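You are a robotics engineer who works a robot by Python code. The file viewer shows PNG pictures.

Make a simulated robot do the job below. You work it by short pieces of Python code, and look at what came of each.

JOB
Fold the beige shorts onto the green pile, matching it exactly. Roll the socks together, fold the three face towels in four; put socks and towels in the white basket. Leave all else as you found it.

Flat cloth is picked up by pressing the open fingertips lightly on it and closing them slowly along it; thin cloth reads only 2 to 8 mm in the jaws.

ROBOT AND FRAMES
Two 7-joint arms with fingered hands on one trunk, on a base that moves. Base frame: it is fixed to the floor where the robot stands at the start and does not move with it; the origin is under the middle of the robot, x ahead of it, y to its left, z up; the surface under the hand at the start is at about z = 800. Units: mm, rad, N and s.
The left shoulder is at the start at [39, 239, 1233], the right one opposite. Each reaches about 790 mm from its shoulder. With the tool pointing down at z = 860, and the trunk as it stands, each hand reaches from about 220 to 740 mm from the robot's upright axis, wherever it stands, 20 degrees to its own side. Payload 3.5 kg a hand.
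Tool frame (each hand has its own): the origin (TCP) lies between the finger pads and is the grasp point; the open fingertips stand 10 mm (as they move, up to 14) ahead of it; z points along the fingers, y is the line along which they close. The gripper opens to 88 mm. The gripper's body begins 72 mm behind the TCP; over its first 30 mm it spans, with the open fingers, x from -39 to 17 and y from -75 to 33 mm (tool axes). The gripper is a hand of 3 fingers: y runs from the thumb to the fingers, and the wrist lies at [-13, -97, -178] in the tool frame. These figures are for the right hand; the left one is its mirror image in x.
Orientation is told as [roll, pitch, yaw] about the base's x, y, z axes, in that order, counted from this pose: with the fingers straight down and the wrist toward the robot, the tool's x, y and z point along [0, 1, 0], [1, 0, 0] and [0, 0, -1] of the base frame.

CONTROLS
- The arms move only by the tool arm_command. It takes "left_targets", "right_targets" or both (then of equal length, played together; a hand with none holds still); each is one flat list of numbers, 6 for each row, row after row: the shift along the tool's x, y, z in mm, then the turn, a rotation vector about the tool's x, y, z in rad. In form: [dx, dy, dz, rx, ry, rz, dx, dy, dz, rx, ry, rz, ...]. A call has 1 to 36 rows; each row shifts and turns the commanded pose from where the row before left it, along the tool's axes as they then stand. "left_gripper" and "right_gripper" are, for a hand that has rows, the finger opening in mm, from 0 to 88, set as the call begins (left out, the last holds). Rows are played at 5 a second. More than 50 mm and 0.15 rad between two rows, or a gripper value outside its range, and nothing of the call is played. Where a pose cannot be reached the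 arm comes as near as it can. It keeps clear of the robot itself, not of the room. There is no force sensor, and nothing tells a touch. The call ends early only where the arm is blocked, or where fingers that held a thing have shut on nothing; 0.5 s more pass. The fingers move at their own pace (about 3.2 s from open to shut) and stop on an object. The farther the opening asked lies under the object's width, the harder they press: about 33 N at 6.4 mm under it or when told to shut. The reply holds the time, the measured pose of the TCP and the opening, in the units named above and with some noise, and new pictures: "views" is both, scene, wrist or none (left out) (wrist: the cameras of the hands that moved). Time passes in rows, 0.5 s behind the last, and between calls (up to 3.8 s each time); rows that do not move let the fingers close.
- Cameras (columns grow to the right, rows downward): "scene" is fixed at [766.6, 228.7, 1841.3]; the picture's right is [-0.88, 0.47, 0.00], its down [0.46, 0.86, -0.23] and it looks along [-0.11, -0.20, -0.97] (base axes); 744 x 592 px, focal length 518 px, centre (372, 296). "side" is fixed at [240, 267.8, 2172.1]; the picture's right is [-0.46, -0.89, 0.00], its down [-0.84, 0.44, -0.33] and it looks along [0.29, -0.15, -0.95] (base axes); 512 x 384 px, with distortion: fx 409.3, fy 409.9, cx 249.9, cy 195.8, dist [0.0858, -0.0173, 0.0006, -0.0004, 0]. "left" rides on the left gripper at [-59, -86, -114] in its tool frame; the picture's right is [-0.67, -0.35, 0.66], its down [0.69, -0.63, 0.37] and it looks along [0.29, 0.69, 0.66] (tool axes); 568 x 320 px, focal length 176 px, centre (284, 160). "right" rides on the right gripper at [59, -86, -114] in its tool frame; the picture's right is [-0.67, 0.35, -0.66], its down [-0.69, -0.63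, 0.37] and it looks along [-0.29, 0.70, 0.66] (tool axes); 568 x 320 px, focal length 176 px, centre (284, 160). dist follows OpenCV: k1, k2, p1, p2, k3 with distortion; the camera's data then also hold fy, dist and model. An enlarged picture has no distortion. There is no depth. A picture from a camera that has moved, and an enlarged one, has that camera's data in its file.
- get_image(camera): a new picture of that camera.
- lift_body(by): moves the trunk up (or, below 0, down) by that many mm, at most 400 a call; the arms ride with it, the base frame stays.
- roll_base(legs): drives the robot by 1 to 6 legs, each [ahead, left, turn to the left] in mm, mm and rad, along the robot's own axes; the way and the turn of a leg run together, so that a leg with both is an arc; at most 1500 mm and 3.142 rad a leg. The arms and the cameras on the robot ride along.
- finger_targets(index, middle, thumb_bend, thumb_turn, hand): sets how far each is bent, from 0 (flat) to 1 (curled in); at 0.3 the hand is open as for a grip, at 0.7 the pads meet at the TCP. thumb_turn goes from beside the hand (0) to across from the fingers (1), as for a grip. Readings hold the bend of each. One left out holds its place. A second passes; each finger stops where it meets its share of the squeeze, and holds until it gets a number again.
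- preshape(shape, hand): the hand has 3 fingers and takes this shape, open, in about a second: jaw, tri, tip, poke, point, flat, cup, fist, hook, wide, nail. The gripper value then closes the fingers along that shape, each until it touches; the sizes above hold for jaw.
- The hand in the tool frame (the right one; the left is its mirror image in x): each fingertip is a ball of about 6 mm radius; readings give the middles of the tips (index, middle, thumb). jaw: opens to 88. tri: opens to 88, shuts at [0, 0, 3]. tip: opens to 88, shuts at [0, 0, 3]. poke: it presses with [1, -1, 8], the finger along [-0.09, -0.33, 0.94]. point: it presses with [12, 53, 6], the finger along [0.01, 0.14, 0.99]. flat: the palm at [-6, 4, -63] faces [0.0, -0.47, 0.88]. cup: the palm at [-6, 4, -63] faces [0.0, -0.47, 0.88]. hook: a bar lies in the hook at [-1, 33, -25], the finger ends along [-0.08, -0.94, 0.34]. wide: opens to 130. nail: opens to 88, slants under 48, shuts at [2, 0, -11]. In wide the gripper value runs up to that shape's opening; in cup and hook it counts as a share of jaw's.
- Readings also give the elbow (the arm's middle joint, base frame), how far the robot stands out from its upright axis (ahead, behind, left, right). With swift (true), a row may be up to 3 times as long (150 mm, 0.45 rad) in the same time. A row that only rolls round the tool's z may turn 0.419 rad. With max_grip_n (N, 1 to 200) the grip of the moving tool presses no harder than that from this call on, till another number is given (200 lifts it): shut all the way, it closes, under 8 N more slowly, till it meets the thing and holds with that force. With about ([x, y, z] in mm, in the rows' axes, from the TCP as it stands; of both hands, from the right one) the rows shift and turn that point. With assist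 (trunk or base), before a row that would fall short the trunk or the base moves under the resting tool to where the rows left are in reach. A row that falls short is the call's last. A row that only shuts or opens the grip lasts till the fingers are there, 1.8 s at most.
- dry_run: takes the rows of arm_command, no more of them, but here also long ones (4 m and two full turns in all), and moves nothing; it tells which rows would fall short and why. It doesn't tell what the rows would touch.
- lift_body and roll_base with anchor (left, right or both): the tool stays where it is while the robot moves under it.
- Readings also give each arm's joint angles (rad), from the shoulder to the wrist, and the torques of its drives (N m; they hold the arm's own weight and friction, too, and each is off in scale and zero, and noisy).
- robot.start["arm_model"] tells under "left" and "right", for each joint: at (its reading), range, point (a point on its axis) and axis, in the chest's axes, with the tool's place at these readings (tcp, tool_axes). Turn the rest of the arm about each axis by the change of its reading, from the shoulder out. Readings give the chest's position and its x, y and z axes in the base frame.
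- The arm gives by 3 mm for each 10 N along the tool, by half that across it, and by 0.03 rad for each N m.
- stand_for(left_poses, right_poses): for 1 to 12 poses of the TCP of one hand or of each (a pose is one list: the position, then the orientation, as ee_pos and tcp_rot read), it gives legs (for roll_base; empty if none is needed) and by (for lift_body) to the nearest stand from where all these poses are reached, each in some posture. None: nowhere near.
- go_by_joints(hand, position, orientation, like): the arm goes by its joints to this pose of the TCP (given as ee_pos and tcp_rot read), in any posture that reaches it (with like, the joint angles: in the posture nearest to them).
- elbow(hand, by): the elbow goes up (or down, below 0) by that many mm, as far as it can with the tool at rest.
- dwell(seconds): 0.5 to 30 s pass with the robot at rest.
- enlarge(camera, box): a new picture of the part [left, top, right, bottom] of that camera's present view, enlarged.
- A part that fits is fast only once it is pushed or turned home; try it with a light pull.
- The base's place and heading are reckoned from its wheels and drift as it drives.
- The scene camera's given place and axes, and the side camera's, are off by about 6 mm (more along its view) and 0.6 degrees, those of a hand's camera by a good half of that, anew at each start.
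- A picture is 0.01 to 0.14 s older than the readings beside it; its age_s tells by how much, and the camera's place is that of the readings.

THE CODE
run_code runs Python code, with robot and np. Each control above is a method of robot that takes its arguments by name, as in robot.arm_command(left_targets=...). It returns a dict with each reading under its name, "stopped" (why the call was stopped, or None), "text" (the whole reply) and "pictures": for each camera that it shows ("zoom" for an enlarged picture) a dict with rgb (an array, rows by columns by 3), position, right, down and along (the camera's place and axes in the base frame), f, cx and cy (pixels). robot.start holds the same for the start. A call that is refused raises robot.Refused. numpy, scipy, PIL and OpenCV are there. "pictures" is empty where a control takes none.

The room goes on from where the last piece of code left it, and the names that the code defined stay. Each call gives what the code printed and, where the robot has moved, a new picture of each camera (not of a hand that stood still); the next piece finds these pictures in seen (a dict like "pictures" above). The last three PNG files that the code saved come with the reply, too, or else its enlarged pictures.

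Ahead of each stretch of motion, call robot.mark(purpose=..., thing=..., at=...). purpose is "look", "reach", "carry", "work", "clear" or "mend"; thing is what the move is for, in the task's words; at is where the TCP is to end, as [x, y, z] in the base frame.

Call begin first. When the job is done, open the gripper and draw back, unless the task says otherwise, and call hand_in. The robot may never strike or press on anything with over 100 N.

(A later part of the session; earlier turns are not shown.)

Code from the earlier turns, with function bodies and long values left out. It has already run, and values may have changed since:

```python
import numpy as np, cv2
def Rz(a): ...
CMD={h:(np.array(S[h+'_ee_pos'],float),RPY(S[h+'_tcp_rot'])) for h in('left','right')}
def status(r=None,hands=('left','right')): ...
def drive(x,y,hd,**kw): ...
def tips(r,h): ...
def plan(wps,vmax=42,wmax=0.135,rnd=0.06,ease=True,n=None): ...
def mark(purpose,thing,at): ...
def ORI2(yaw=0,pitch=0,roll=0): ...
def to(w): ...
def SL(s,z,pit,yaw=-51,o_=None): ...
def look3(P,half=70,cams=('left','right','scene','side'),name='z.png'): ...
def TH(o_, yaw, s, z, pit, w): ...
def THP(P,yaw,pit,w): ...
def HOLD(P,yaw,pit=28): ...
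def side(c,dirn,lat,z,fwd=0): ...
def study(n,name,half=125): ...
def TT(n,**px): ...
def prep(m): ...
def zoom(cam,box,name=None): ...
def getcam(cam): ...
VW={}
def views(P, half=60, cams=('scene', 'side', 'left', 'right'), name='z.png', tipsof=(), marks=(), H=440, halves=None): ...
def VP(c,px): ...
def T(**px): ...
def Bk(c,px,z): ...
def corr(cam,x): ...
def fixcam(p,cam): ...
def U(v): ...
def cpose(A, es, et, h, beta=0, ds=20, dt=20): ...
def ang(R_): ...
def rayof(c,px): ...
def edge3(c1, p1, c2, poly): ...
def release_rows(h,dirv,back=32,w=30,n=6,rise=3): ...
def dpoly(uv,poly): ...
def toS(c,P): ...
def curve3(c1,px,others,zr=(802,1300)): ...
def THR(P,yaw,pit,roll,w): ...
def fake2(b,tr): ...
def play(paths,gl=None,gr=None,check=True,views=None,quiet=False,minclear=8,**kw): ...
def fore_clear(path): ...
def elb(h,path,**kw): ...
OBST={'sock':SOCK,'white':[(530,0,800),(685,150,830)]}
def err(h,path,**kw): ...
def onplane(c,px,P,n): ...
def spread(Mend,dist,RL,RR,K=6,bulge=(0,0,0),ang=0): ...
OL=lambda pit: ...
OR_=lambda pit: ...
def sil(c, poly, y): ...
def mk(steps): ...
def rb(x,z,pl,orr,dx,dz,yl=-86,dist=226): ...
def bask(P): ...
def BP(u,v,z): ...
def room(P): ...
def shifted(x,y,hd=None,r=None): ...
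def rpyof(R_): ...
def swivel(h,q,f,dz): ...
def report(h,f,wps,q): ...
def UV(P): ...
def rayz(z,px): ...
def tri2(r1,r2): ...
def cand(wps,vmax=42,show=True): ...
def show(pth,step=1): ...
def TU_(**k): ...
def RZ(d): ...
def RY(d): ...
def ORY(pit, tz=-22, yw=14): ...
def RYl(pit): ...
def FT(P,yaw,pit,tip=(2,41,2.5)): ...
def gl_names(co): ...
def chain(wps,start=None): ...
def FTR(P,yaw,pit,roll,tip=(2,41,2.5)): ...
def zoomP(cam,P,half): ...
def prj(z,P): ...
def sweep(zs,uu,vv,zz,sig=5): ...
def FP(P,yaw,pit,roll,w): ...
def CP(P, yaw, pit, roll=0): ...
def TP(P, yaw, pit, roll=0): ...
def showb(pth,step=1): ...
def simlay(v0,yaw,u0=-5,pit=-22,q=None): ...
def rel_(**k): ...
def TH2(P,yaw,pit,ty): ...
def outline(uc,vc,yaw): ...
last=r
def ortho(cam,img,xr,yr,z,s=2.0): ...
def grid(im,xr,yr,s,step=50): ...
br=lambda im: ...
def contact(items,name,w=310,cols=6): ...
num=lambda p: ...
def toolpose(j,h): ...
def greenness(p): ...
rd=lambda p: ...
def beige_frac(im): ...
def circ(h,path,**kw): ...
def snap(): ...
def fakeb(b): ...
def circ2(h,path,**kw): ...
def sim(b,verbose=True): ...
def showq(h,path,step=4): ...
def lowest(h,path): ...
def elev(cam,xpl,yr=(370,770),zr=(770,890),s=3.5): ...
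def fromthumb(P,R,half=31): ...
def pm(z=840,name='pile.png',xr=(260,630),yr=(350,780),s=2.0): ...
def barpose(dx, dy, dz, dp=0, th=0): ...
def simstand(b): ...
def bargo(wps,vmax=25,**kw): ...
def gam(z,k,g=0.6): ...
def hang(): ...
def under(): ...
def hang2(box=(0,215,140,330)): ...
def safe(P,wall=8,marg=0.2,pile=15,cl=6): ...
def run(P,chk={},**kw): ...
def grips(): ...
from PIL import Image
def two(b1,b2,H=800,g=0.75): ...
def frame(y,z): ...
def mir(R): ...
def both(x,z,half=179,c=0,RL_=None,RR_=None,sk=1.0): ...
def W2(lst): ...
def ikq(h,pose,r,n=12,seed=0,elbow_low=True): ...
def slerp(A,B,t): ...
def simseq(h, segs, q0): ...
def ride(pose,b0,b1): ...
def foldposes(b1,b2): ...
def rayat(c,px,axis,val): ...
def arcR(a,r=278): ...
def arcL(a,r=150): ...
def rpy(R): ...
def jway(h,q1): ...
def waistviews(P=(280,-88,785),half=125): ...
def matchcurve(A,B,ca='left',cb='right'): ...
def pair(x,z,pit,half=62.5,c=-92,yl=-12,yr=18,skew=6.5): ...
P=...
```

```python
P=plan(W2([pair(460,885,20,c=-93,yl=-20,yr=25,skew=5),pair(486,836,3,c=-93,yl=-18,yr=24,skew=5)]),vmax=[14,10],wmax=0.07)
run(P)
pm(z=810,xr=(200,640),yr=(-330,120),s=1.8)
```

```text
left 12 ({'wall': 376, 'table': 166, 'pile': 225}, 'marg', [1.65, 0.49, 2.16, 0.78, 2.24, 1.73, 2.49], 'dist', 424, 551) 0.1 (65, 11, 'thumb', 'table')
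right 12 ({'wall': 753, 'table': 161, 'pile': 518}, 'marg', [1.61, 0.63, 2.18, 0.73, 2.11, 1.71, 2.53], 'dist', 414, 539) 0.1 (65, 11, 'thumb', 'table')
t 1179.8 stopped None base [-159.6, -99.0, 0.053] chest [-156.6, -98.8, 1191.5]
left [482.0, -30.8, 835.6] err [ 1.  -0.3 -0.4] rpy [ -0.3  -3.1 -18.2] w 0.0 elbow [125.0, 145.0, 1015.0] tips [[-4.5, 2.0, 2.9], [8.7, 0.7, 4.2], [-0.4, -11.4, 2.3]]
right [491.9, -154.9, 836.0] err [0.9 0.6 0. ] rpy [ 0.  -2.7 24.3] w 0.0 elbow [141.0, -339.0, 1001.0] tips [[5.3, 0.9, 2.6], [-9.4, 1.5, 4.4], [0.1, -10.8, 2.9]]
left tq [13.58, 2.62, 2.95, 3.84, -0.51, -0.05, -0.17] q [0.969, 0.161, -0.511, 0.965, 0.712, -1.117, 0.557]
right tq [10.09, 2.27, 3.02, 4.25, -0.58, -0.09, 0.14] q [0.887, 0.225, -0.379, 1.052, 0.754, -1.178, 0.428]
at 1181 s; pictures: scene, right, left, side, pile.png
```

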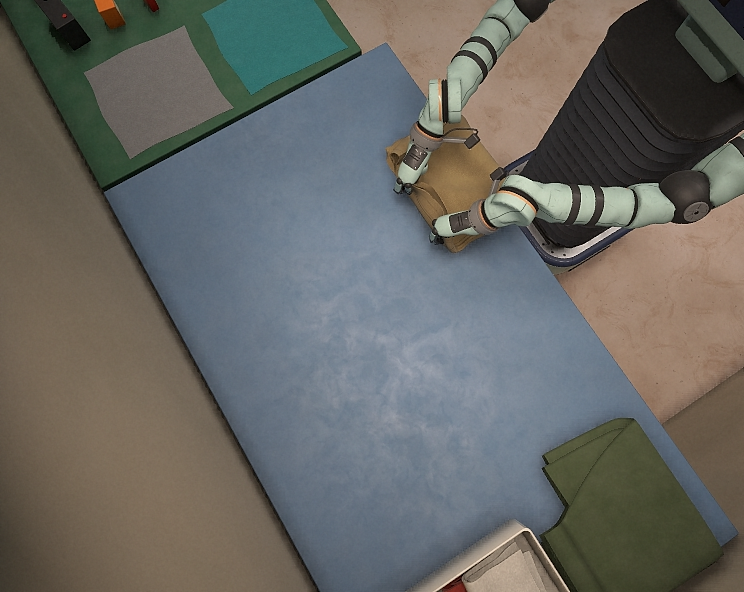

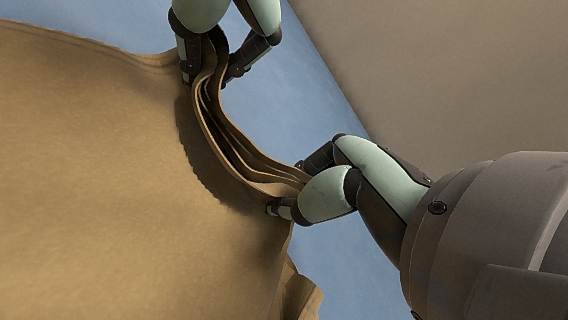

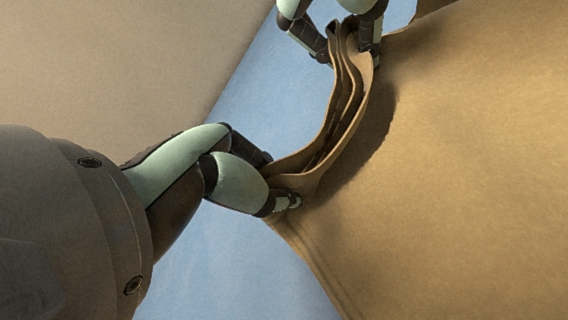

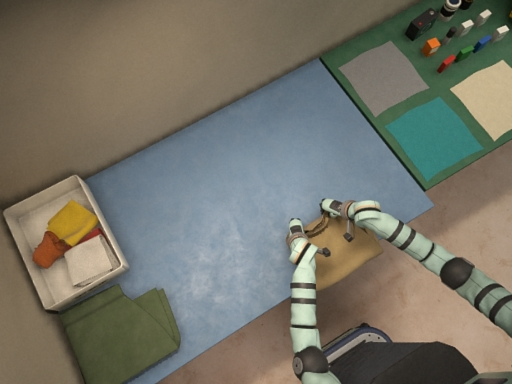

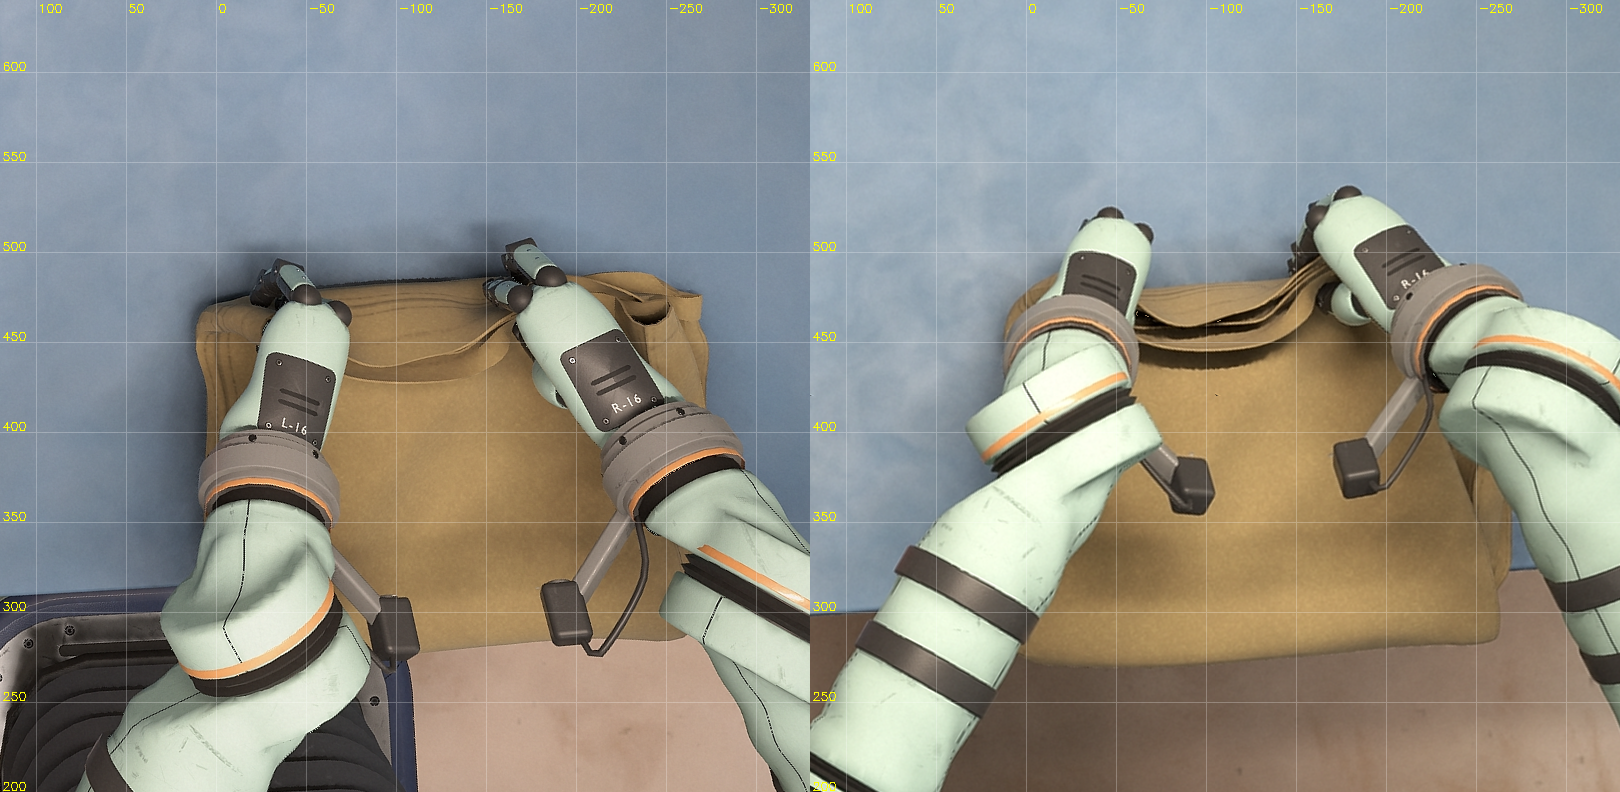

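```python
run(plan(W2([pair(487,831,3,c=-100,yl=-15,yr=20,skew=5)]),vmax=5))
mark('mend','beige shorts',[545,-38,880])
P=plan(W2([pair(489,831.5,3,c=-100,yl=-15,yr=20,skew=5),pair(520,836,10,c=-99,yl=-15,yr=20,skew=5),pair(552,848,18,c=-97,yl=-15,yr=20,skew=5),pair(550,885,24,c=-97,yl=-15,yr=20,skew=5)]),vmax=[0.6,10,11,16])
run(P,gl=34,gr=34)
pm(z=812,xr=(200,640),yr=(-330,120),s=1.8)
```

```text
left 4 ({'wall': 495, 'table': 165, 'pile': 262}, 'marg', [1.98, 0.53, 2.05, 0.88, 2.16, 1.75, 2.37], 'dist', 549, 552) 0.1 (60, 3, 'thumb', 'table')
right 4 ({'wall': 825, 'table': 157, 'pile': 543}, 'marg', [2.02, 0.62, 2.19, 1.01, 2.12, 1.7, 2.5], 'dist', 537, 538) 0.1 (60, 3, 'thumb', 'table')
t 1184.6 stopped None base [-159.6, -99.0, 0.053] chest [-156.8, -98.7, 1191.5]
left [482.9, -37.8, 830.4] err [ 0.9 -0.3 -0.6] rpy [  0.   -2.9 -15.1] w 0.0 elbow [126.0, 135.0, 1016.0] tips [[-4.5, 2.0, 2.9], [8.7, 0.7, 4.2], [-0.4, -11.4, 2.3]]
right [493.1, -161.8, 830.6] err [ 1.1  0.7 -0.4] rpy [ 0.1 -2.8 20.2] w 0.0 elbow [138.0, -338.0, 998.0] tips [[5.3, 0.9, 2.6], [-9.4, 1.5, 4.4], [0.1, -10.8, 2.9]]
left tq [13.67, 1.39, 2.88, 3.65, -0.19, -0.08, -0.19] q [0.981, 0.127, -0.518, 0.927, 0.644, -1.114, 0.635]
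right tq [9.39, 2.69, 2.67, 4.36, -0.57, -0.12, 0.12] q [0.873, 0.22, -0.372, 1.056, 0.691, -1.175, 0.508]
left 14 ({'wall': 500, 'table': 165, 'pile': 266}, 'marg', [1.88, 0.51, 2.01, 0.62, 2.22, 1.76, 2.37], 'dist', 553, 574) 0.4 (59, 6, 'thumb', 'table')
right 14 ({'wall': 825, 'table': 155, 'pile': 543}, 'marg', [2.01, 0.62, 2.17, 0.8, 2.18, 1.7, 2.5], 'dist', 537, 560) 0.3 (59, 6, 'thumb', 'table')
t 1188.7 stopped None base [-159.6, -99.0, 0.053] chest [-156.3, -99.0, 1191.4]
left [546.2, -35.1, 883.9] err [ 1.2 -0.6 -1.1] rpy [ -0.1 -24.  -15. ] w 35.0 elbow [131.0, 142.0, 1023.0] tips [[-5.3, 22.9, 3.7], [8.9, 23.1, 2.5], [-0.3, -23.7, 2.1]]
right [555.8, -159.5, 883.9] err [ 0.8  0.  -1.1] rpy [  0.1 -23.7  19.8] w 35.0 elbow [144.0, -344.0, 1005.0] tips [[4.9, 23.5, 3.5], [-9.0, 23.2, 2.5], [-0.3, -24.5, 2.2]]
left tq [14.7, 0.69, 3.11, 4.36, -0.24, 0.48, -0.02] q [1.002, 0.159, -0.513, 0.897, 0.38, -0.682, 0.611]
right tq [9.74, 1.26, 2.5, 5.64, 0.0, 0.38, 0.32] q [0.897, 0.246, -0.358, 1.018, 0.506, -0.733, 0.405]
at 1189 s; pictures: scene, right, left, side, pile.png
```

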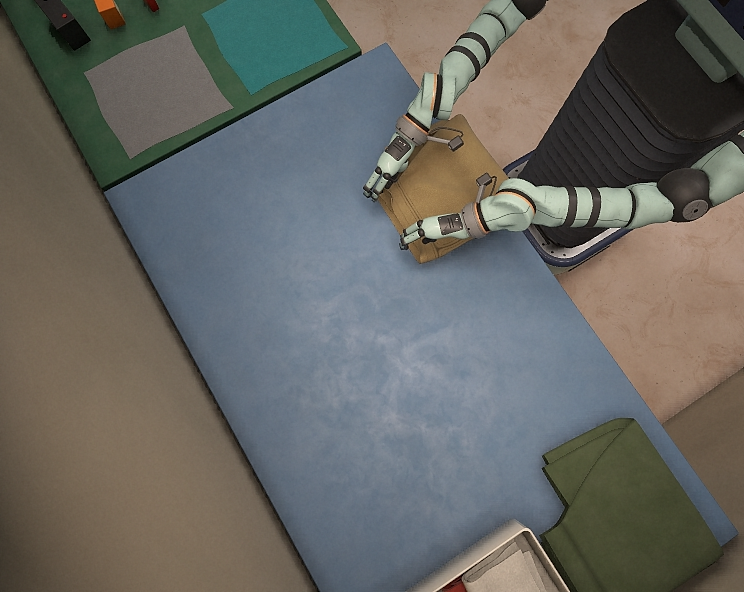

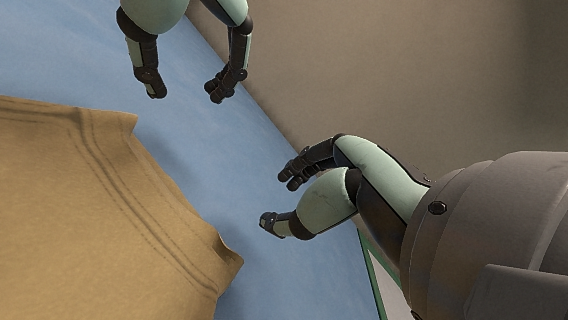

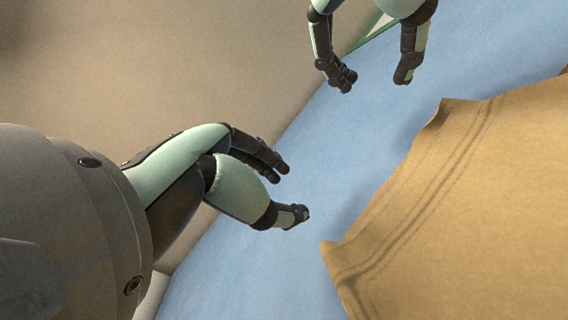

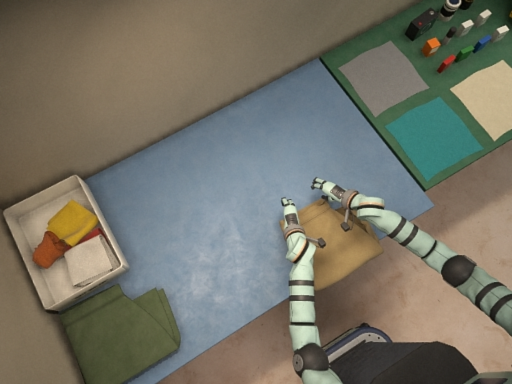

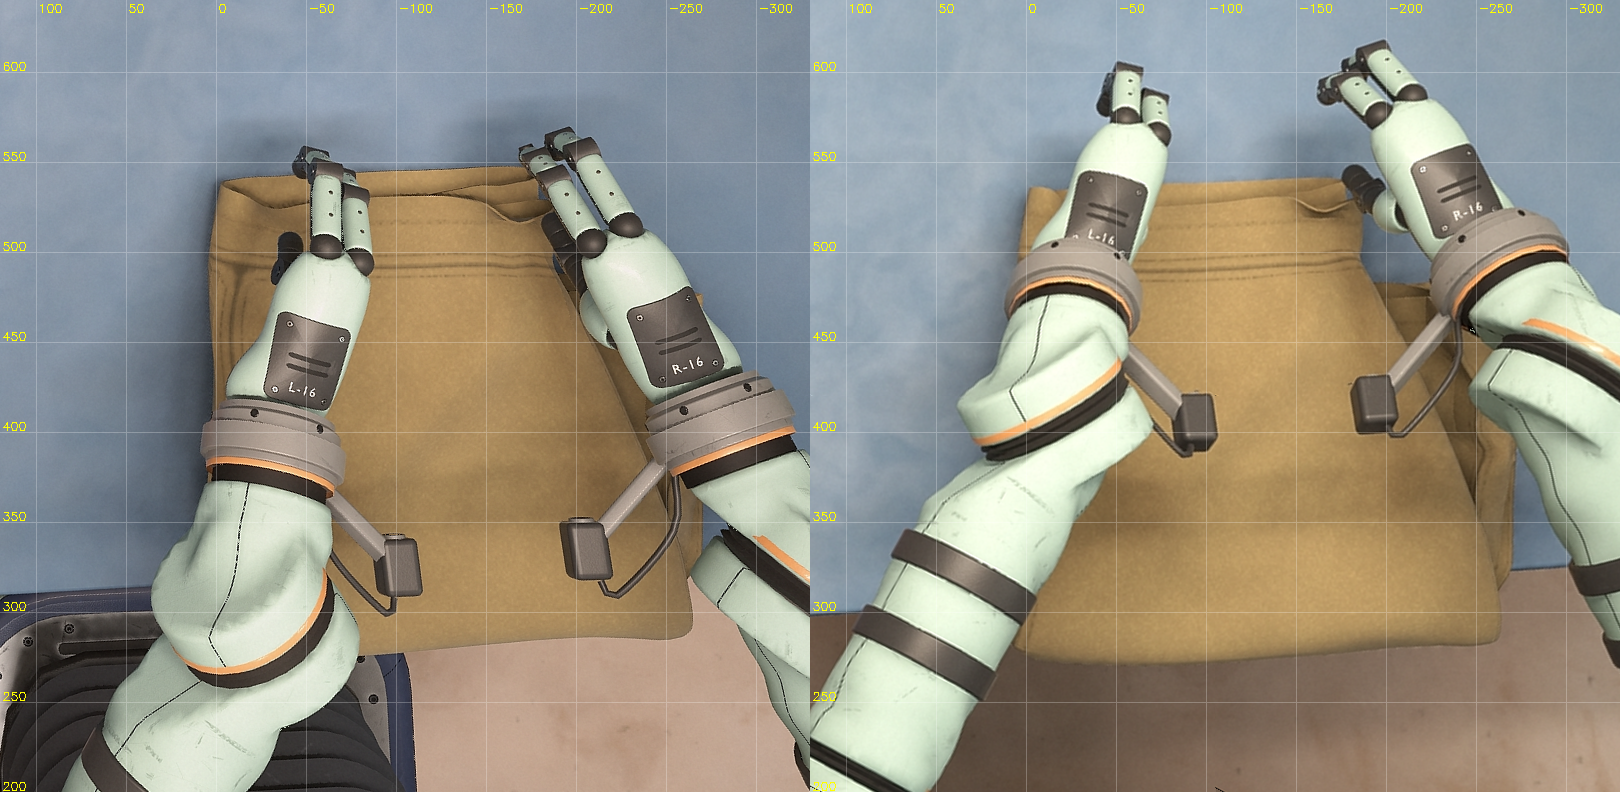

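```python
status()
for n in ('gL','gR'):
    g=globals()[n]; print(n,g if not isinstance(g,tuple) else (g[0],np.degrees(rpy(g[1])).round(1)))
b=barpose(0,0,0,0); print({h:(b[h][0].round(),np.degrees(rpy(b[h][1])).round(1)) for h in b} if isinstance(b,dict) else b)
print(OBST)
```

```text
t 1188.7 stopped None base [-159.6, -99.0, 0.053] chest [-156.3, -99.0, 1191.4]
left [546.2, -35.1, 883.9] err [ 1.2 -0.6 -1.1] rpy [ -0.1 -24.  -15. ] w 35.0 elbow [131.0, 142.0, 1023.0] tips [[-5.3, 22.9, 3.7], [8.9, 23.1, 2.5], [-0.3, -23.7, 2.1]]
right [555.8, -159.5, 883.9] err [ 0.8  0.  -1.1] rpy [  0.1 -23.7  19.8] w 35.0 elbow [144.0, -344.0, 1005.0] tips [[4.9, 23.5, 3.5], [-9.0, 23.2, 2.5], [-0.3, -24.5, 2.2]]
gL [312.38900002 617.10052313 841.05348538]
gR [318.30581414 467.54801601 840.0969997 ]
((array([312.38900002, 617.10052313, 841.05348538]), array([[-0.24149955,  0.48119592,  0.8426912 ],
       [ 0.96805239,  0.05908343,  0.24368774],
       [ 0.06747246,  0.87461971, -0.48009149]])), (array([318.30581414, 467.54801601, 840.0969997 ]), array([[-0.69153199,  0.45152622,  0.56383293],
       [ 0.71341497,  0.30455828,  0.63109693],
       [ 0.11323682,  0.83867057, -0.53273737]])))
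{}
at 1189 s; pictures: none, as the robot has not moved
```

```python
LF=ORI2(14,64,5); RF=ORI2(32,62,6)
gl3=np.array([308,-38,812.]); gr3=np.array([319,-228,812.])
bn=(last['robot x, y, heading'][0],last['robot x, y, heading'][1],np.degrees(last['robot x, y, heading'][2]))
for b in [(-215,-230,12),(-190,-300,20),(-170,-340,26),(-200,-280,24)]:
    print(b)
    for h,g,R,yw in (('left',gl3,LF,14),('right',gr3,RF,32)):
        st=ride(CMD[h],bn,b); pre=g-Rz(yw)@[75,0,0]
        simseq(h,[(b,[st,(g+Rz(yw)@[20,0,75],slerp(st[1],R,0.7)),(pre+[0,0,50],R),(pre,R),(g,R)])],last[h+'_joint angles'])
```

```text
(-215, -230, 12)
   (-215, -230, 12) ({'wall': 502, 'table': 204, 'pile': 348}, 'marg', [1.15, 0.34, 1.96, 0.85, 1.05, 1.91, 0.68], 'dist', 442, 555) err 0.1 q [ 0.28 -0.02 -0.52  1.18 -1.78 -0.93  2.32] elb [-142.    6.  897.]
   (-215, -230, 12) ({'wall': 861, 'table': 170, 'pile': 620}, 'marg', [1.05, 0.63, 2.19, 0.69, 2.35, 2.15, 2.56], 'dist', 405, 542) err 0.3 q [ 0.14  0.23 -0.36  1.4  -0.07  0.43  0.14] elb [ -69. -503.  895.]
(-190, -300, 20)
   (-190, -300, 20) ({'wall': 538, 'table': 210, 'pile': 374}, 'marg', [1.12, 0.22, 2.02, 0.84, 0.88, 2.11, 0.58], 'dist', 436, 555) err 0.2 q [ 0.27  0.02 -0.48  1.21 -1.96 -0.75  2.42] elb [-156.  -44.  896.]
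   (-190, -300, 20) ({'wall': 894, 'table': 151, 'pile': 627}, 'marg', [0.9, 0.42, 2.2, 0.62, 2.35, 2.14, 2.51], 'dist', 390, 542) err 0.3 q [ 0.01  0.02 -0.21  1.49 -0.33  0.39  0.17] elb [ -68. -510.  886.]
(-170, -340, 26)
   (-170, -340, 26) ({'wall': 565, 'table': 216, 'pile': 386}, 'marg', [1.02, 0.01, 2.05, 0.85, 1.56, 2.17, 2.06], 'dist', 438, 555) err 0.2 q [ 0.23 -0.39  0.18  1.18 -0.74  0.58 -0.02] elb [-137. -182.  914.]
   (-170, -340, 26) ({'wall': 912, 'table': 134, 'pile': 622}, 'marg', [0.8, 0.27, 2.2, 0.58, 2.35, 2.12, 2.48], 'dist', 381, 542) err 0.3 q [-0.08 -0.13 -0.12  1.54 -0.49  0.41  0.19] elb [ -66. -510.  890.]
(-200, -280, 24)
   (-200, -280, 24) ({'wall': 539, 'table': 227, 'pile': 354}, 'marg', [1.22, 0.25, 1.91, 0.85, 0.96, 2.04, 0.56], 'dist', 455, 555) err 0.2 q [ 0.38 -0.03 -0.59  1.07 -1.89 -0.83  2.44] elb [-150.  -31.  906.]
   (-200, -280, 24) ({'wall': 871, 'table': 151, 'pile': 581}, 'marg', [0.85, 0.49, 2.2, 0.57, 2.35, 2.13, 2.52], 'dist', 380, 542) err 0.3 q [-0.04  0.09 -0.16  1.54 -0.25  0.4   0.17] elb [ -68. -508.  887.]
at 1189 s; pictures: none, as the robot has not moved
```

```python
LF=ORI2(13,64,4); RF=ORI2(40,62,6)
for b in [(-175,-380,26),(-185,-350,22),(-160,-390,28),(-180,-400,24)]:
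    print(b)
    for h,g,R,yw,yv in (('left',gl3,LF,13,b[2]-18),('right',gr3,RF,40,max(40,b[2]+18))):
        st=ride(CMD[h],bn,b); pre=g-Rz(yw)@[75,0,0]; Rv=ORI2(yv,60,0)
        simseq(h,[(b,[st,(g+Rz(yw)@[20,0,75],ORI2(yv,48,0)),(pre+[0,0,50],Rv),(pre,R),(g,R)])],last[h+'_joint angles'])
        print('      start',st[0].round())
```

```text
(-175, -380, 26)
   (-175, -380, 26) ({'wall': 568, 'table': 220, 'pile': 413}, 'marg', [1.14, 0.17, 2.05, 0.82, 2.24, 2.18, 2.3], 'dist', 431, 555) err 0.3 q [ 0.28 -0.23  0.11  1.15 -0.59  0.54  0.03] elb [-142. -176.  904.]
      start [449. -46. 885.]
   (-175, -380, 26) ({'wall': 950, 'table': 128, 'pile': 660}, 'marg', [0.94, 0.38, 2.2, 0.62, 2.35, 2.13, 2.5], 'dist', 391, 542) err 0.3 q [ 0.05 -0.02 -0.22  1.44 -0.39  0.4   0.21] elb [ -26. -559.  887.]
      start [ 507. -157.  885.]
(-185, -350, 22)
   (-185, -350, 22) ({'wall': 540, 'table': 214, 'pile': 396}, 'marg', [1.1, 0.12, 2.05, 0.78, 2.25, 2.18, 2.3], 'dist', 424, 555) err 0.2 q [ 0.24 -0.28  0.14  1.2  -0.56  0.53 -0.05] elb [-146. -165.  905.]
      start [460. -60. 885.]
   (-185, -350, 22) ({'wall': 931, 'table': 138, 'pile': 659}, 'marg', [0.95, 0.45, 2.2, 0.63, 2.35, 2.13, 2.5], 'dist', 393, 542) err 0.3 q [ 0.08  0.04 -0.27  1.42 -0.38  0.41  0.27] elb [ -32. -552.  887.]
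      start [ 510. -175.  885.]
(-160, -390, 28)
   (-160, -390, 28) ({'wall': 577, 'table': 217, 'pile': 414}, 'marg', [1.13, 0.19, 2.05, 0.8, 2.22, 2.18, 2.29], 'dist', 429, 555) err 0.4 q [ 0.26 -0.21  0.07  1.17 -0.61  0.53  0.08] elb [-141. -182.  902.]
      start [452. -34. 885.]
   (-160, -390, 28) ({'wall': 953, 'table': 120, 'pile': 655}, 'marg', [0.9, 0.34, 2.2, 0.6, 2.35, 2.13, 2.5], 'dist', 385, 542) err 0.3 q [-0.   -0.06 -0.21  1.48 -0.41  0.4   0.18] elb [ -24. -562.  887.]
      start [ 513. -143.  885.]
(-180, -400, 24)
   (-180, -400, 24) ({'wall': 577, 'table': 218, 'pile': 423}, 'marg', [1.17, 0.24, 2.05, 0.83, 2.36, 2.19, 2.33], 'dist', 433, 555) err 0.3 q [ 0.29 -0.16  0.1   1.15 -0.49  0.52  0.02] elb [-144. -175.  901.]
      start [455. -88. 885.]
   (-180, -400, 24) ({'wall': 972, 'table': 133, 'pile': 690}, 'marg', [0.99, 0.31, 2.19, 0.69, 2.35, 2.14, 2.49], 'dist', 406, 542) err 0.3 q [ 0.12 -0.1  -0.2   1.35 -0.5   0.42  0.24] elb [ -28. -556.  890.]
      start [ 509. -201.  885.]
at 1189 s; pictures: none, as the robot has not moved
```

```python
mark('mend','beige shorts',[235,-55,812])
drive(-180,-400,24)
preL=gl3-Rz(13)@[75,0,0]; preR=gr3-Rz(40)@[80,0,0]
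wL=[((330,-50,885),ORI2(6,46,0)),(preL+[5,0,55],ORI2(6,60,0)),(preL,LF)]
wR=[((340,-225,885),ORI2(42,46,0)),(preR+[5,0,55],ORI2(42,60,0)),(preR,RF)]
P=plan({'left':wL,'right':wR},vmax=[35,30,18])
run(P,gl=70,gr=70)
pm(z=812,xr=(200,640),yr=(-330,120),s=1.8)
waistviews(P=(285,-135,808),half=165)
```

```text
t 1191.4 stopped None base [-174.7, -406.1, 0.428] chest [-173.5, -408.6, 1191.4]
left [458.2, -94.8, 883.6] err [0. 0. 0.] rpy [ -0.1 -24.    6.2] w 35.0 elbow [7.0, -79.0, 1023.0] tips [[-5.3, 22.9, 3.7], [8.9, 23.1, 2.5], [-0.3, -23.7, 2.1]]
right [512.3, -207.5, 883.8] err [0. 0. 0.] rpy [  0.1 -23.6  41. ] w 35.0 elbow [195.0, -528.0, 1005.0] tips [[4.9, 23.5, 3.5], [-9.0, 23.2, 2.5], [-0.3, -24.5, 2.2]]
left 13 ({'wall': 585, 'table': 216, 'pile': 432}, 'marg', [1.17, 0.29, 2.05, 0.84, 2.35, 2.19, 2.33], 'dist', 437, 551) 0.3 (77, 4, 'thumb', 'table')
right 13 ({'wall': 982, 'table': 148, 'pile': 697}, 'marg', [0.99, 0.34, 2.19, 0.69, 2.32, 2.13, 2.48], 'dist', 406, 536) 0.3 (74, 5, 'thumb', 'table')
t 1194.4 stopped None base [-174.7, -406.0, 0.428] chest [-176.5, -409.3, 1191.4]
left [234.6, -54.4, 812.1] err [-0.3  0.5  0.1] rpy [  4.1 -63.9  12.8] w 69.4 elbow [-223.0, -193.0, 887.0] tips [[-4.1, 40.8, 3.3], [8.9, 40.9, 2.7], [-0.1, -41.3, 2.0]]
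right [257.3, -279.2, 812.4] err [-0.4  0.2  0.4] rpy [  6.  -62.1  40. ] w 69.0 elbow [-85.0, -614.0, 889.0] tips [[5.3, 41.2, 3.5], [-8.7, 41.7, 2.6], [0.1, -42.2, 2.2]]
left tq [6.14, -2.17, -0.38, 4.79, 0.0, 0.53, -0.14] q [0.028, -0.075, -0.054, 1.445, -0.382, 0.45, 0.042]
right tq [2.38, -1.68, -0.26, 6.02, 0.11, 0.44, 0.31] q [-0.127, -0.024, -0.316, 1.592, -0.405, 0.403, 0.164]
at 1194 s; pictures: scene, right, left, side, pile.png, z.png
```

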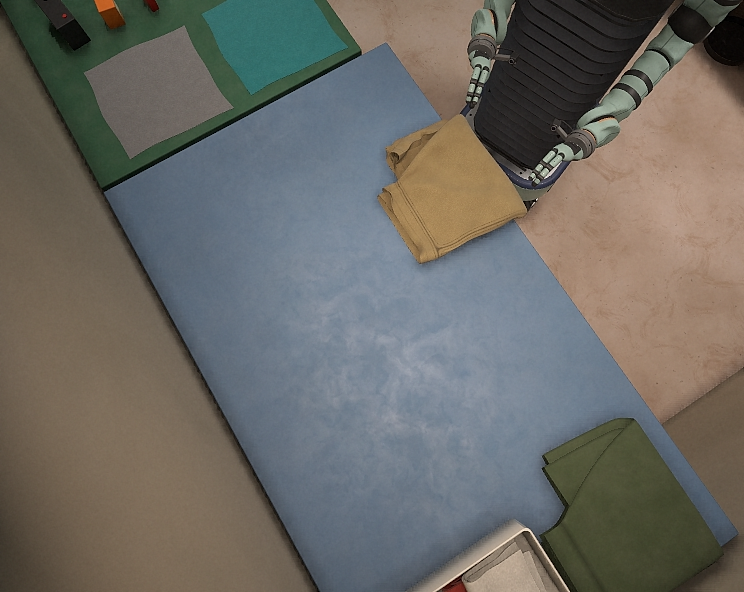

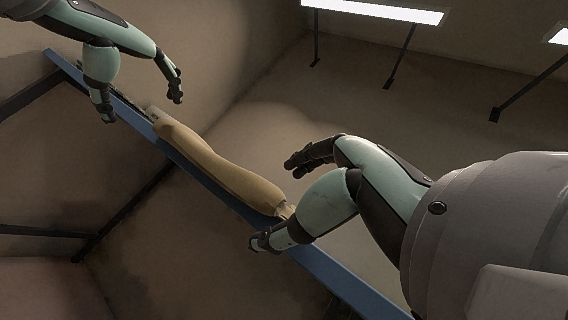

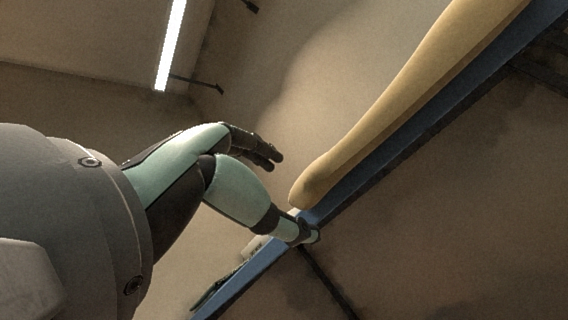

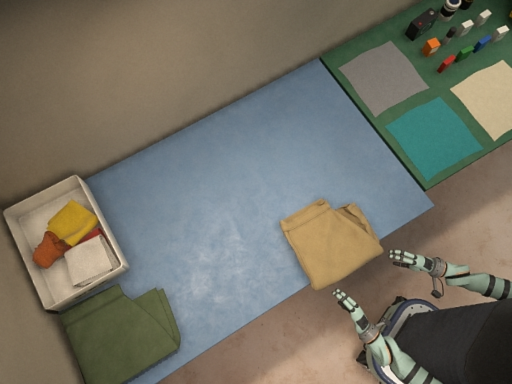

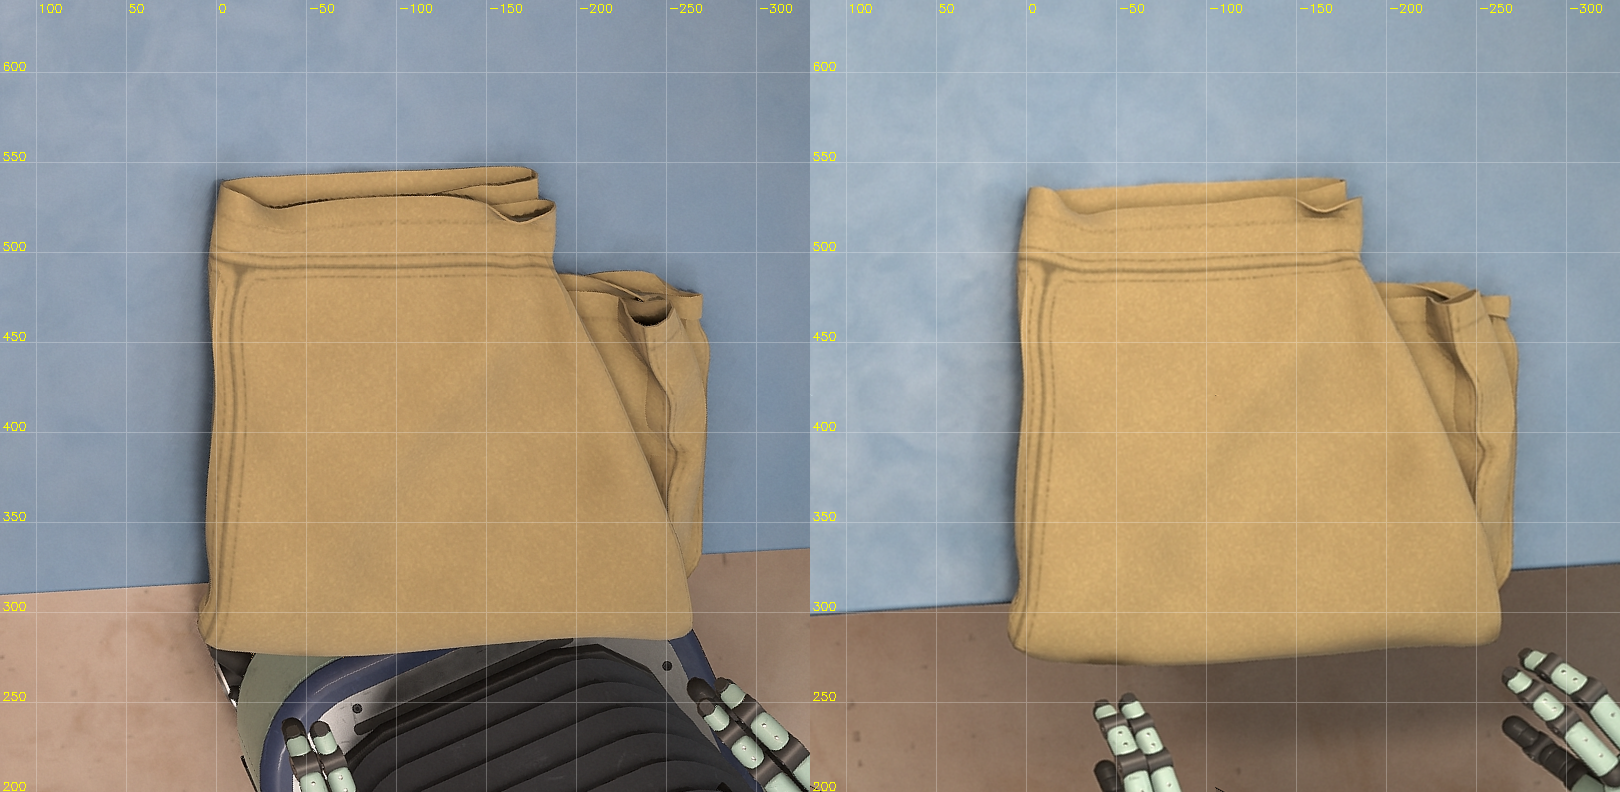

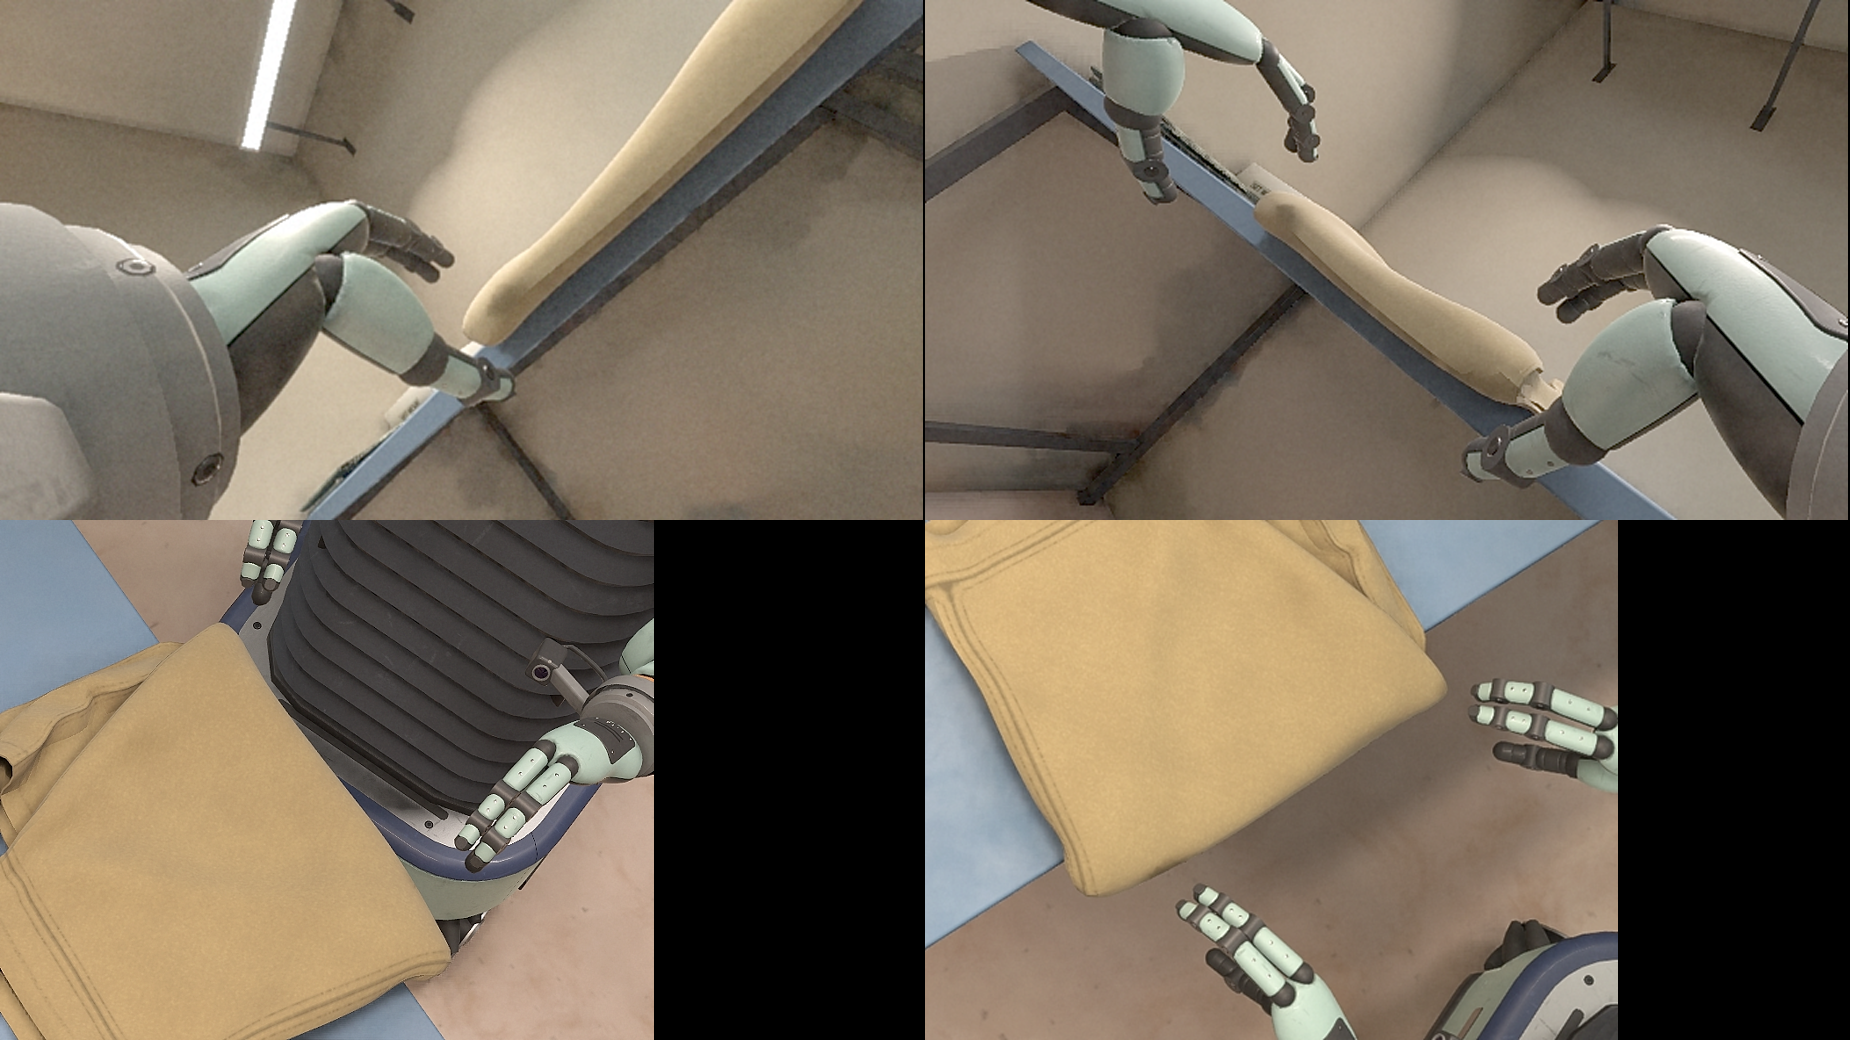

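```python
print(tips(last,'left').round(1),tips(last,'right').round(1))
print('L idx',T(scene=(466,841),side=(1204,893)),'L mid',T(scene=(477,859),side=(1186,909)))
print('R idx',T(scene=(273,581),side=(1479,715)),'R mid',T(scene=(251,580),side=(1481,691)),'R th',T(scene=(261,594),side=(1505,751)))
print('edge',Bk('scene',(157,643),800),Bk('scene',(405,985),800),Bk('side',(1424,630),800),Bk('side',(1064,861),800))
print('fold right end',T(scene=(228,624),side=(1446,690),right=(1535,365)),'left end',T(scene=(449,968),side=(1088,893),left=(468,325),right=(1262,205)))
z=zoom('right',[235,170,315,235]); z2=zoom('scene',[430,105,490,150]); z3=zoom('side',[355,222,395,262])
a=gam(z,1.6,0.6); b=gam(z2,0.85,0.8); c=gam(z3,1.3,0.8)
o=np.zeros((1012,a.shape[1]+666,3),np.uint8); o[:a.shape[0],:a.shape[1]]=a; o[:b.shape[0],a.shape[1]:a.shape[1]+b.shape[1]]=b; o[512:512+c.shape[0],a.shape[1]:a.shape[1]+c.shape[1]]=c
VW.clear(); VW['right']=(z,1.6,0,0); VW['scene']=(z2,0.85,a.shape[1],0); VW['side']=(z3,1.3,a.shape[1],512)
Image.fromarray(o).save('z.png')
```

```text
[[256.1 -53.5 847.2]
 [251.9 -41.1 847.9]
 [218.6 -58.  774.1]] [[ 270.4 -260.8  847.4]
 [ 280.  -271.1  847.6]
 [ 243.4 -290.4  774.1]]
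L idx (array([248.8, -49.8, 844.1]), [0.8, 0.8]) L mid (array([245.8, -37.6, 837.4]), [0.0, 0.0])
R idx (array([ 262.5, -256.8,  846.8]), [0.1, 0.1]) R mid (array([ 274.2, -265.2,  846.6]), [1.0, 1.0]) R th (array([ 235.9, -288.3,  771.2]), [0.3, 0.3])
edge [ 328.8 -276.   800. ] [311.4   3.7 800. ] [ 325.7 -274.4  800. ] [306.    6.3 800. ]
fold right end (array([ 287.4, -263.6,  813.9]), [3.7, 3.7, 7.4]) left end (array([287.3,   2.4, 809. ]), [6.8, 5.8, 12.9, 10.9])
at 1194 s; pictures: z.png
```

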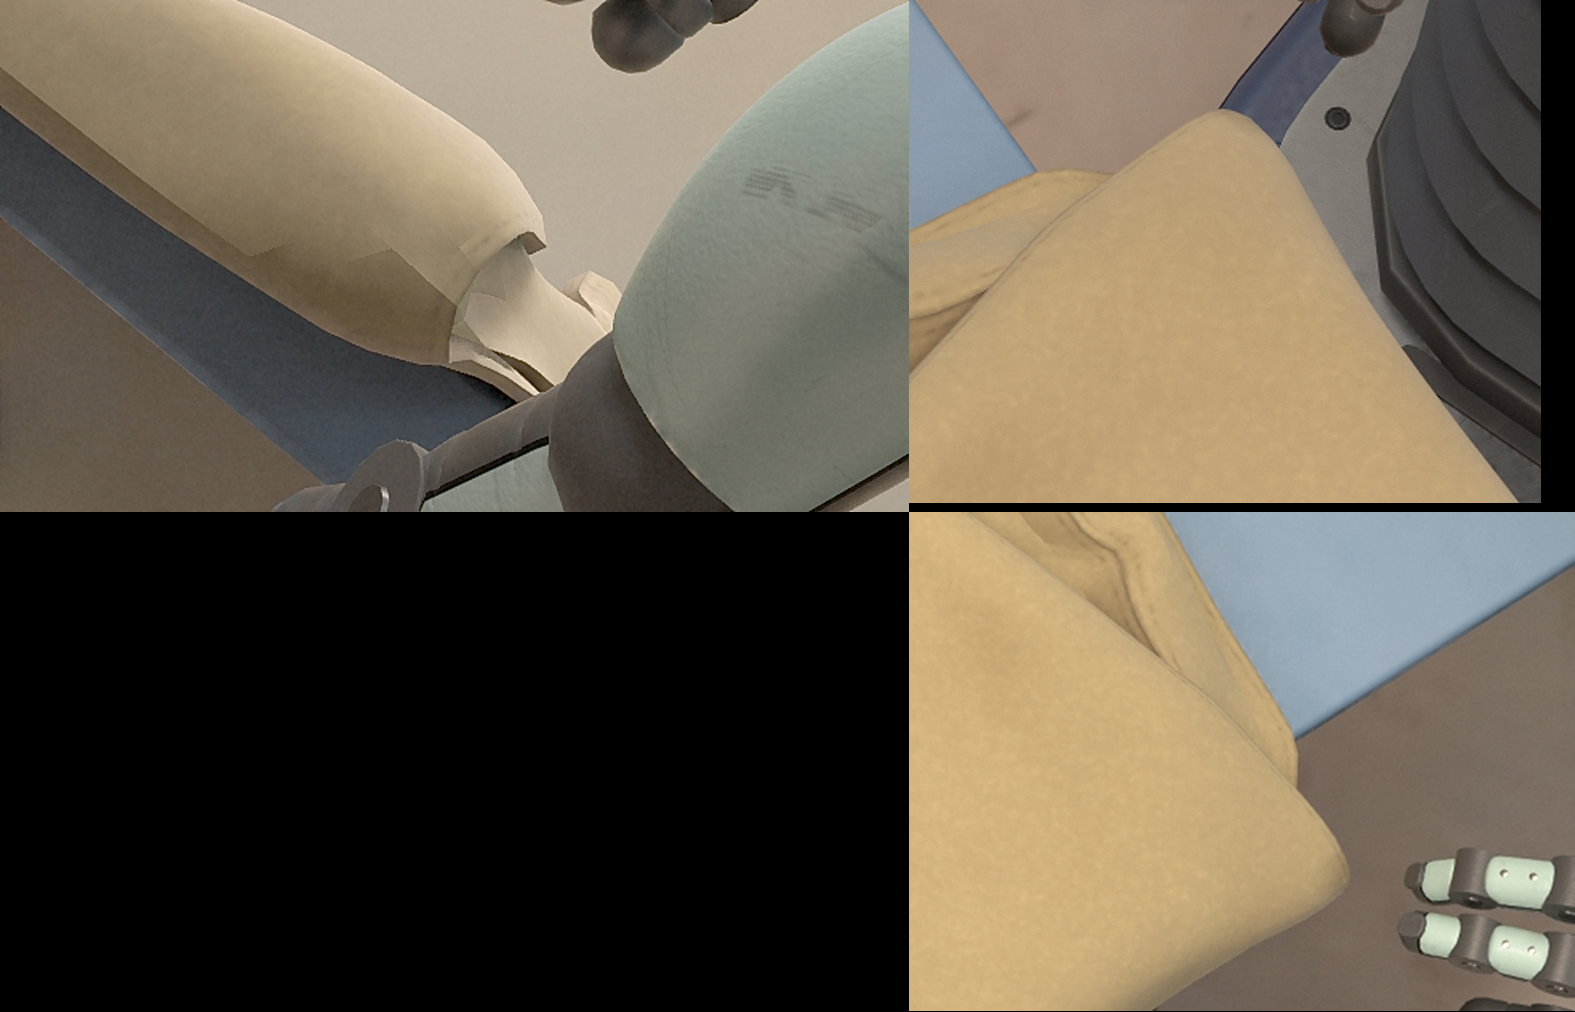

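```python
mark('mend','beige shorts',[318,-38,822])
tl=[(262,-49,776),(308,-39,780),(309,-39,800),(314,-38,811)]
tr=[(280,-262,776),(320,-230,779),(321,-229,784),(321,-229,787)]
P=plan({'left':[(fromthumb(p,LF,42),LF) for p in tl],'right':[(fromthumb(p,RF,42),RF) for p in tr]},vmax=[18,14,8,6])
run(P,chk=dict(cl=3))
tL=np.array(tl[-1],float)
hs=np.r_[np.linspace(40,11,12),11,11]
run({'left':[(fromthumb(tL,LF,x),LF) for x in hs]},gl=0,max_grip_n=28,chk=dict(cl=-5))
tr=[(321,-229,803),(327,-227,812),(338,-224,813)]
run(plan({'right':[(fromthumb(p,RF,42),RF) for p in tr]},vmax=[8,6,5]),chk=dict(cl=3))
waistviews(P=(305,-135,815),half=150)
```

```text
left 13 ({'wall': 630, 'table': 227, 'pile': 438}, 'marg', [1.2, 0.29, 2.5, 1.09, 2.48, 2.37, 2.97], 'dist', 483, 528) 0.3 (33, 7, 'thumb', 'table')
right 13 ({'wall': 1013, 'table': 129, 'pile': 713}, 'marg', [1.04, 0.31, 2.26, 0.94, 2.46, 2.46, 2.83], 'dist', 456, 504) 0.4 (18, 9, 'thumb', 'table')
t 1197.4 stopped None base [-174.7, -406.0, 0.428] chest [-175.7, -408.9, 1191.6]
left [328.5, -33.7, 850.3] err [-0.9  1.   0.2] rpy [  4.1 -63.8  12.8] w 69.7 elbow [-144.0, -148.0, 902.0] tips [[-4.1, 40.8, 3.3], [8.9, 40.9, 2.7], [-0.1, -41.3, 2.0]]
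right [333.7, -218.1, 825.6] err [-0.6  0.2  0.1] rpy [  6.  -62.1  40.1] w 69.4 elbow [2.0, -570.0, 892.0] tips [[5.3, 41.2, 3.5], [-8.7, 41.7, 2.6], [2.2, -41.1, 1.9]]
left tq [9.66, -0.93, 0.14, 4.89, -0.04, 0.63, -0.13] q [0.33, -0.019, -0.082, 1.246, 0.042, 0.344, -0.243]
right tq [4.96, -1.54, 0.38, 5.69, 0.15, 0.59, 0.23] q [0.195, -0.028, -0.304, 1.337, -0.07, 0.347, -0.056]
left 14 ({'wall': 647, 'table': 229, 'pile': 438}, 'marg', [1.47, 0.38, 2.47, 1.11, 2.83, 2.39, 2.73], 'dist', 515, 524) 0.1 (35, 1, 'thumb', 'table')
t 1200.7 stopped None base [-174.7, -406.0, 0.428] chest [-175.7, -409.0, 1191.6]
left [315.6, -37.3, 822.5] err [-0.5  0.4  0.3] rpy [  4.1 -63.8  12.7] w 0.0 elbow [-151.0, -148.0, 900.0] tips [[-4.5, 2.9, 4.1], [10.2, 1.8, 3.8], [-1.2, -13.2, 2.8]]
left tq [8.4, -0.6, 0.61, 4.69, -0.01, 0.46, -0.11] q [0.309, -0.01, -0.101, 1.175, 0.016, 0.45, -0.26]
right 8 ({'wall': 1009, 'table': 130, 'pile': 708}, 'marg', [1.35, 0.37, 2.26, 1.11, 2.79, 2.52, 2.95], 'dist', 486, 498) 0.1 (19, 0, 'thumb', 'table')
t 1202.7 stopped None base [-174.7, -406.0, 0.428] chest [-175.7, -408.9, 1191.7]
right [350.7, -213.2, 851.4] err [-0.6  0.1 -0.1] rpy [  6.  -62.   40.1] w 72.4 elbow [14.0, -567.0, 894.0] tips [[5.3, 41.2, 3.5], [-8.7, 41.7, 2.6], [-0.3, -41.8, 3.0]]
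right tq [5.59, -1.57, 0.4, 5.82, 0.18, 0.54, 0.25] q [0.236, -0.019, -0.29, 1.386, -0.04, 0.25, -0.016]
at 1203 s; pictures: scene, right, left, side, z.png
```

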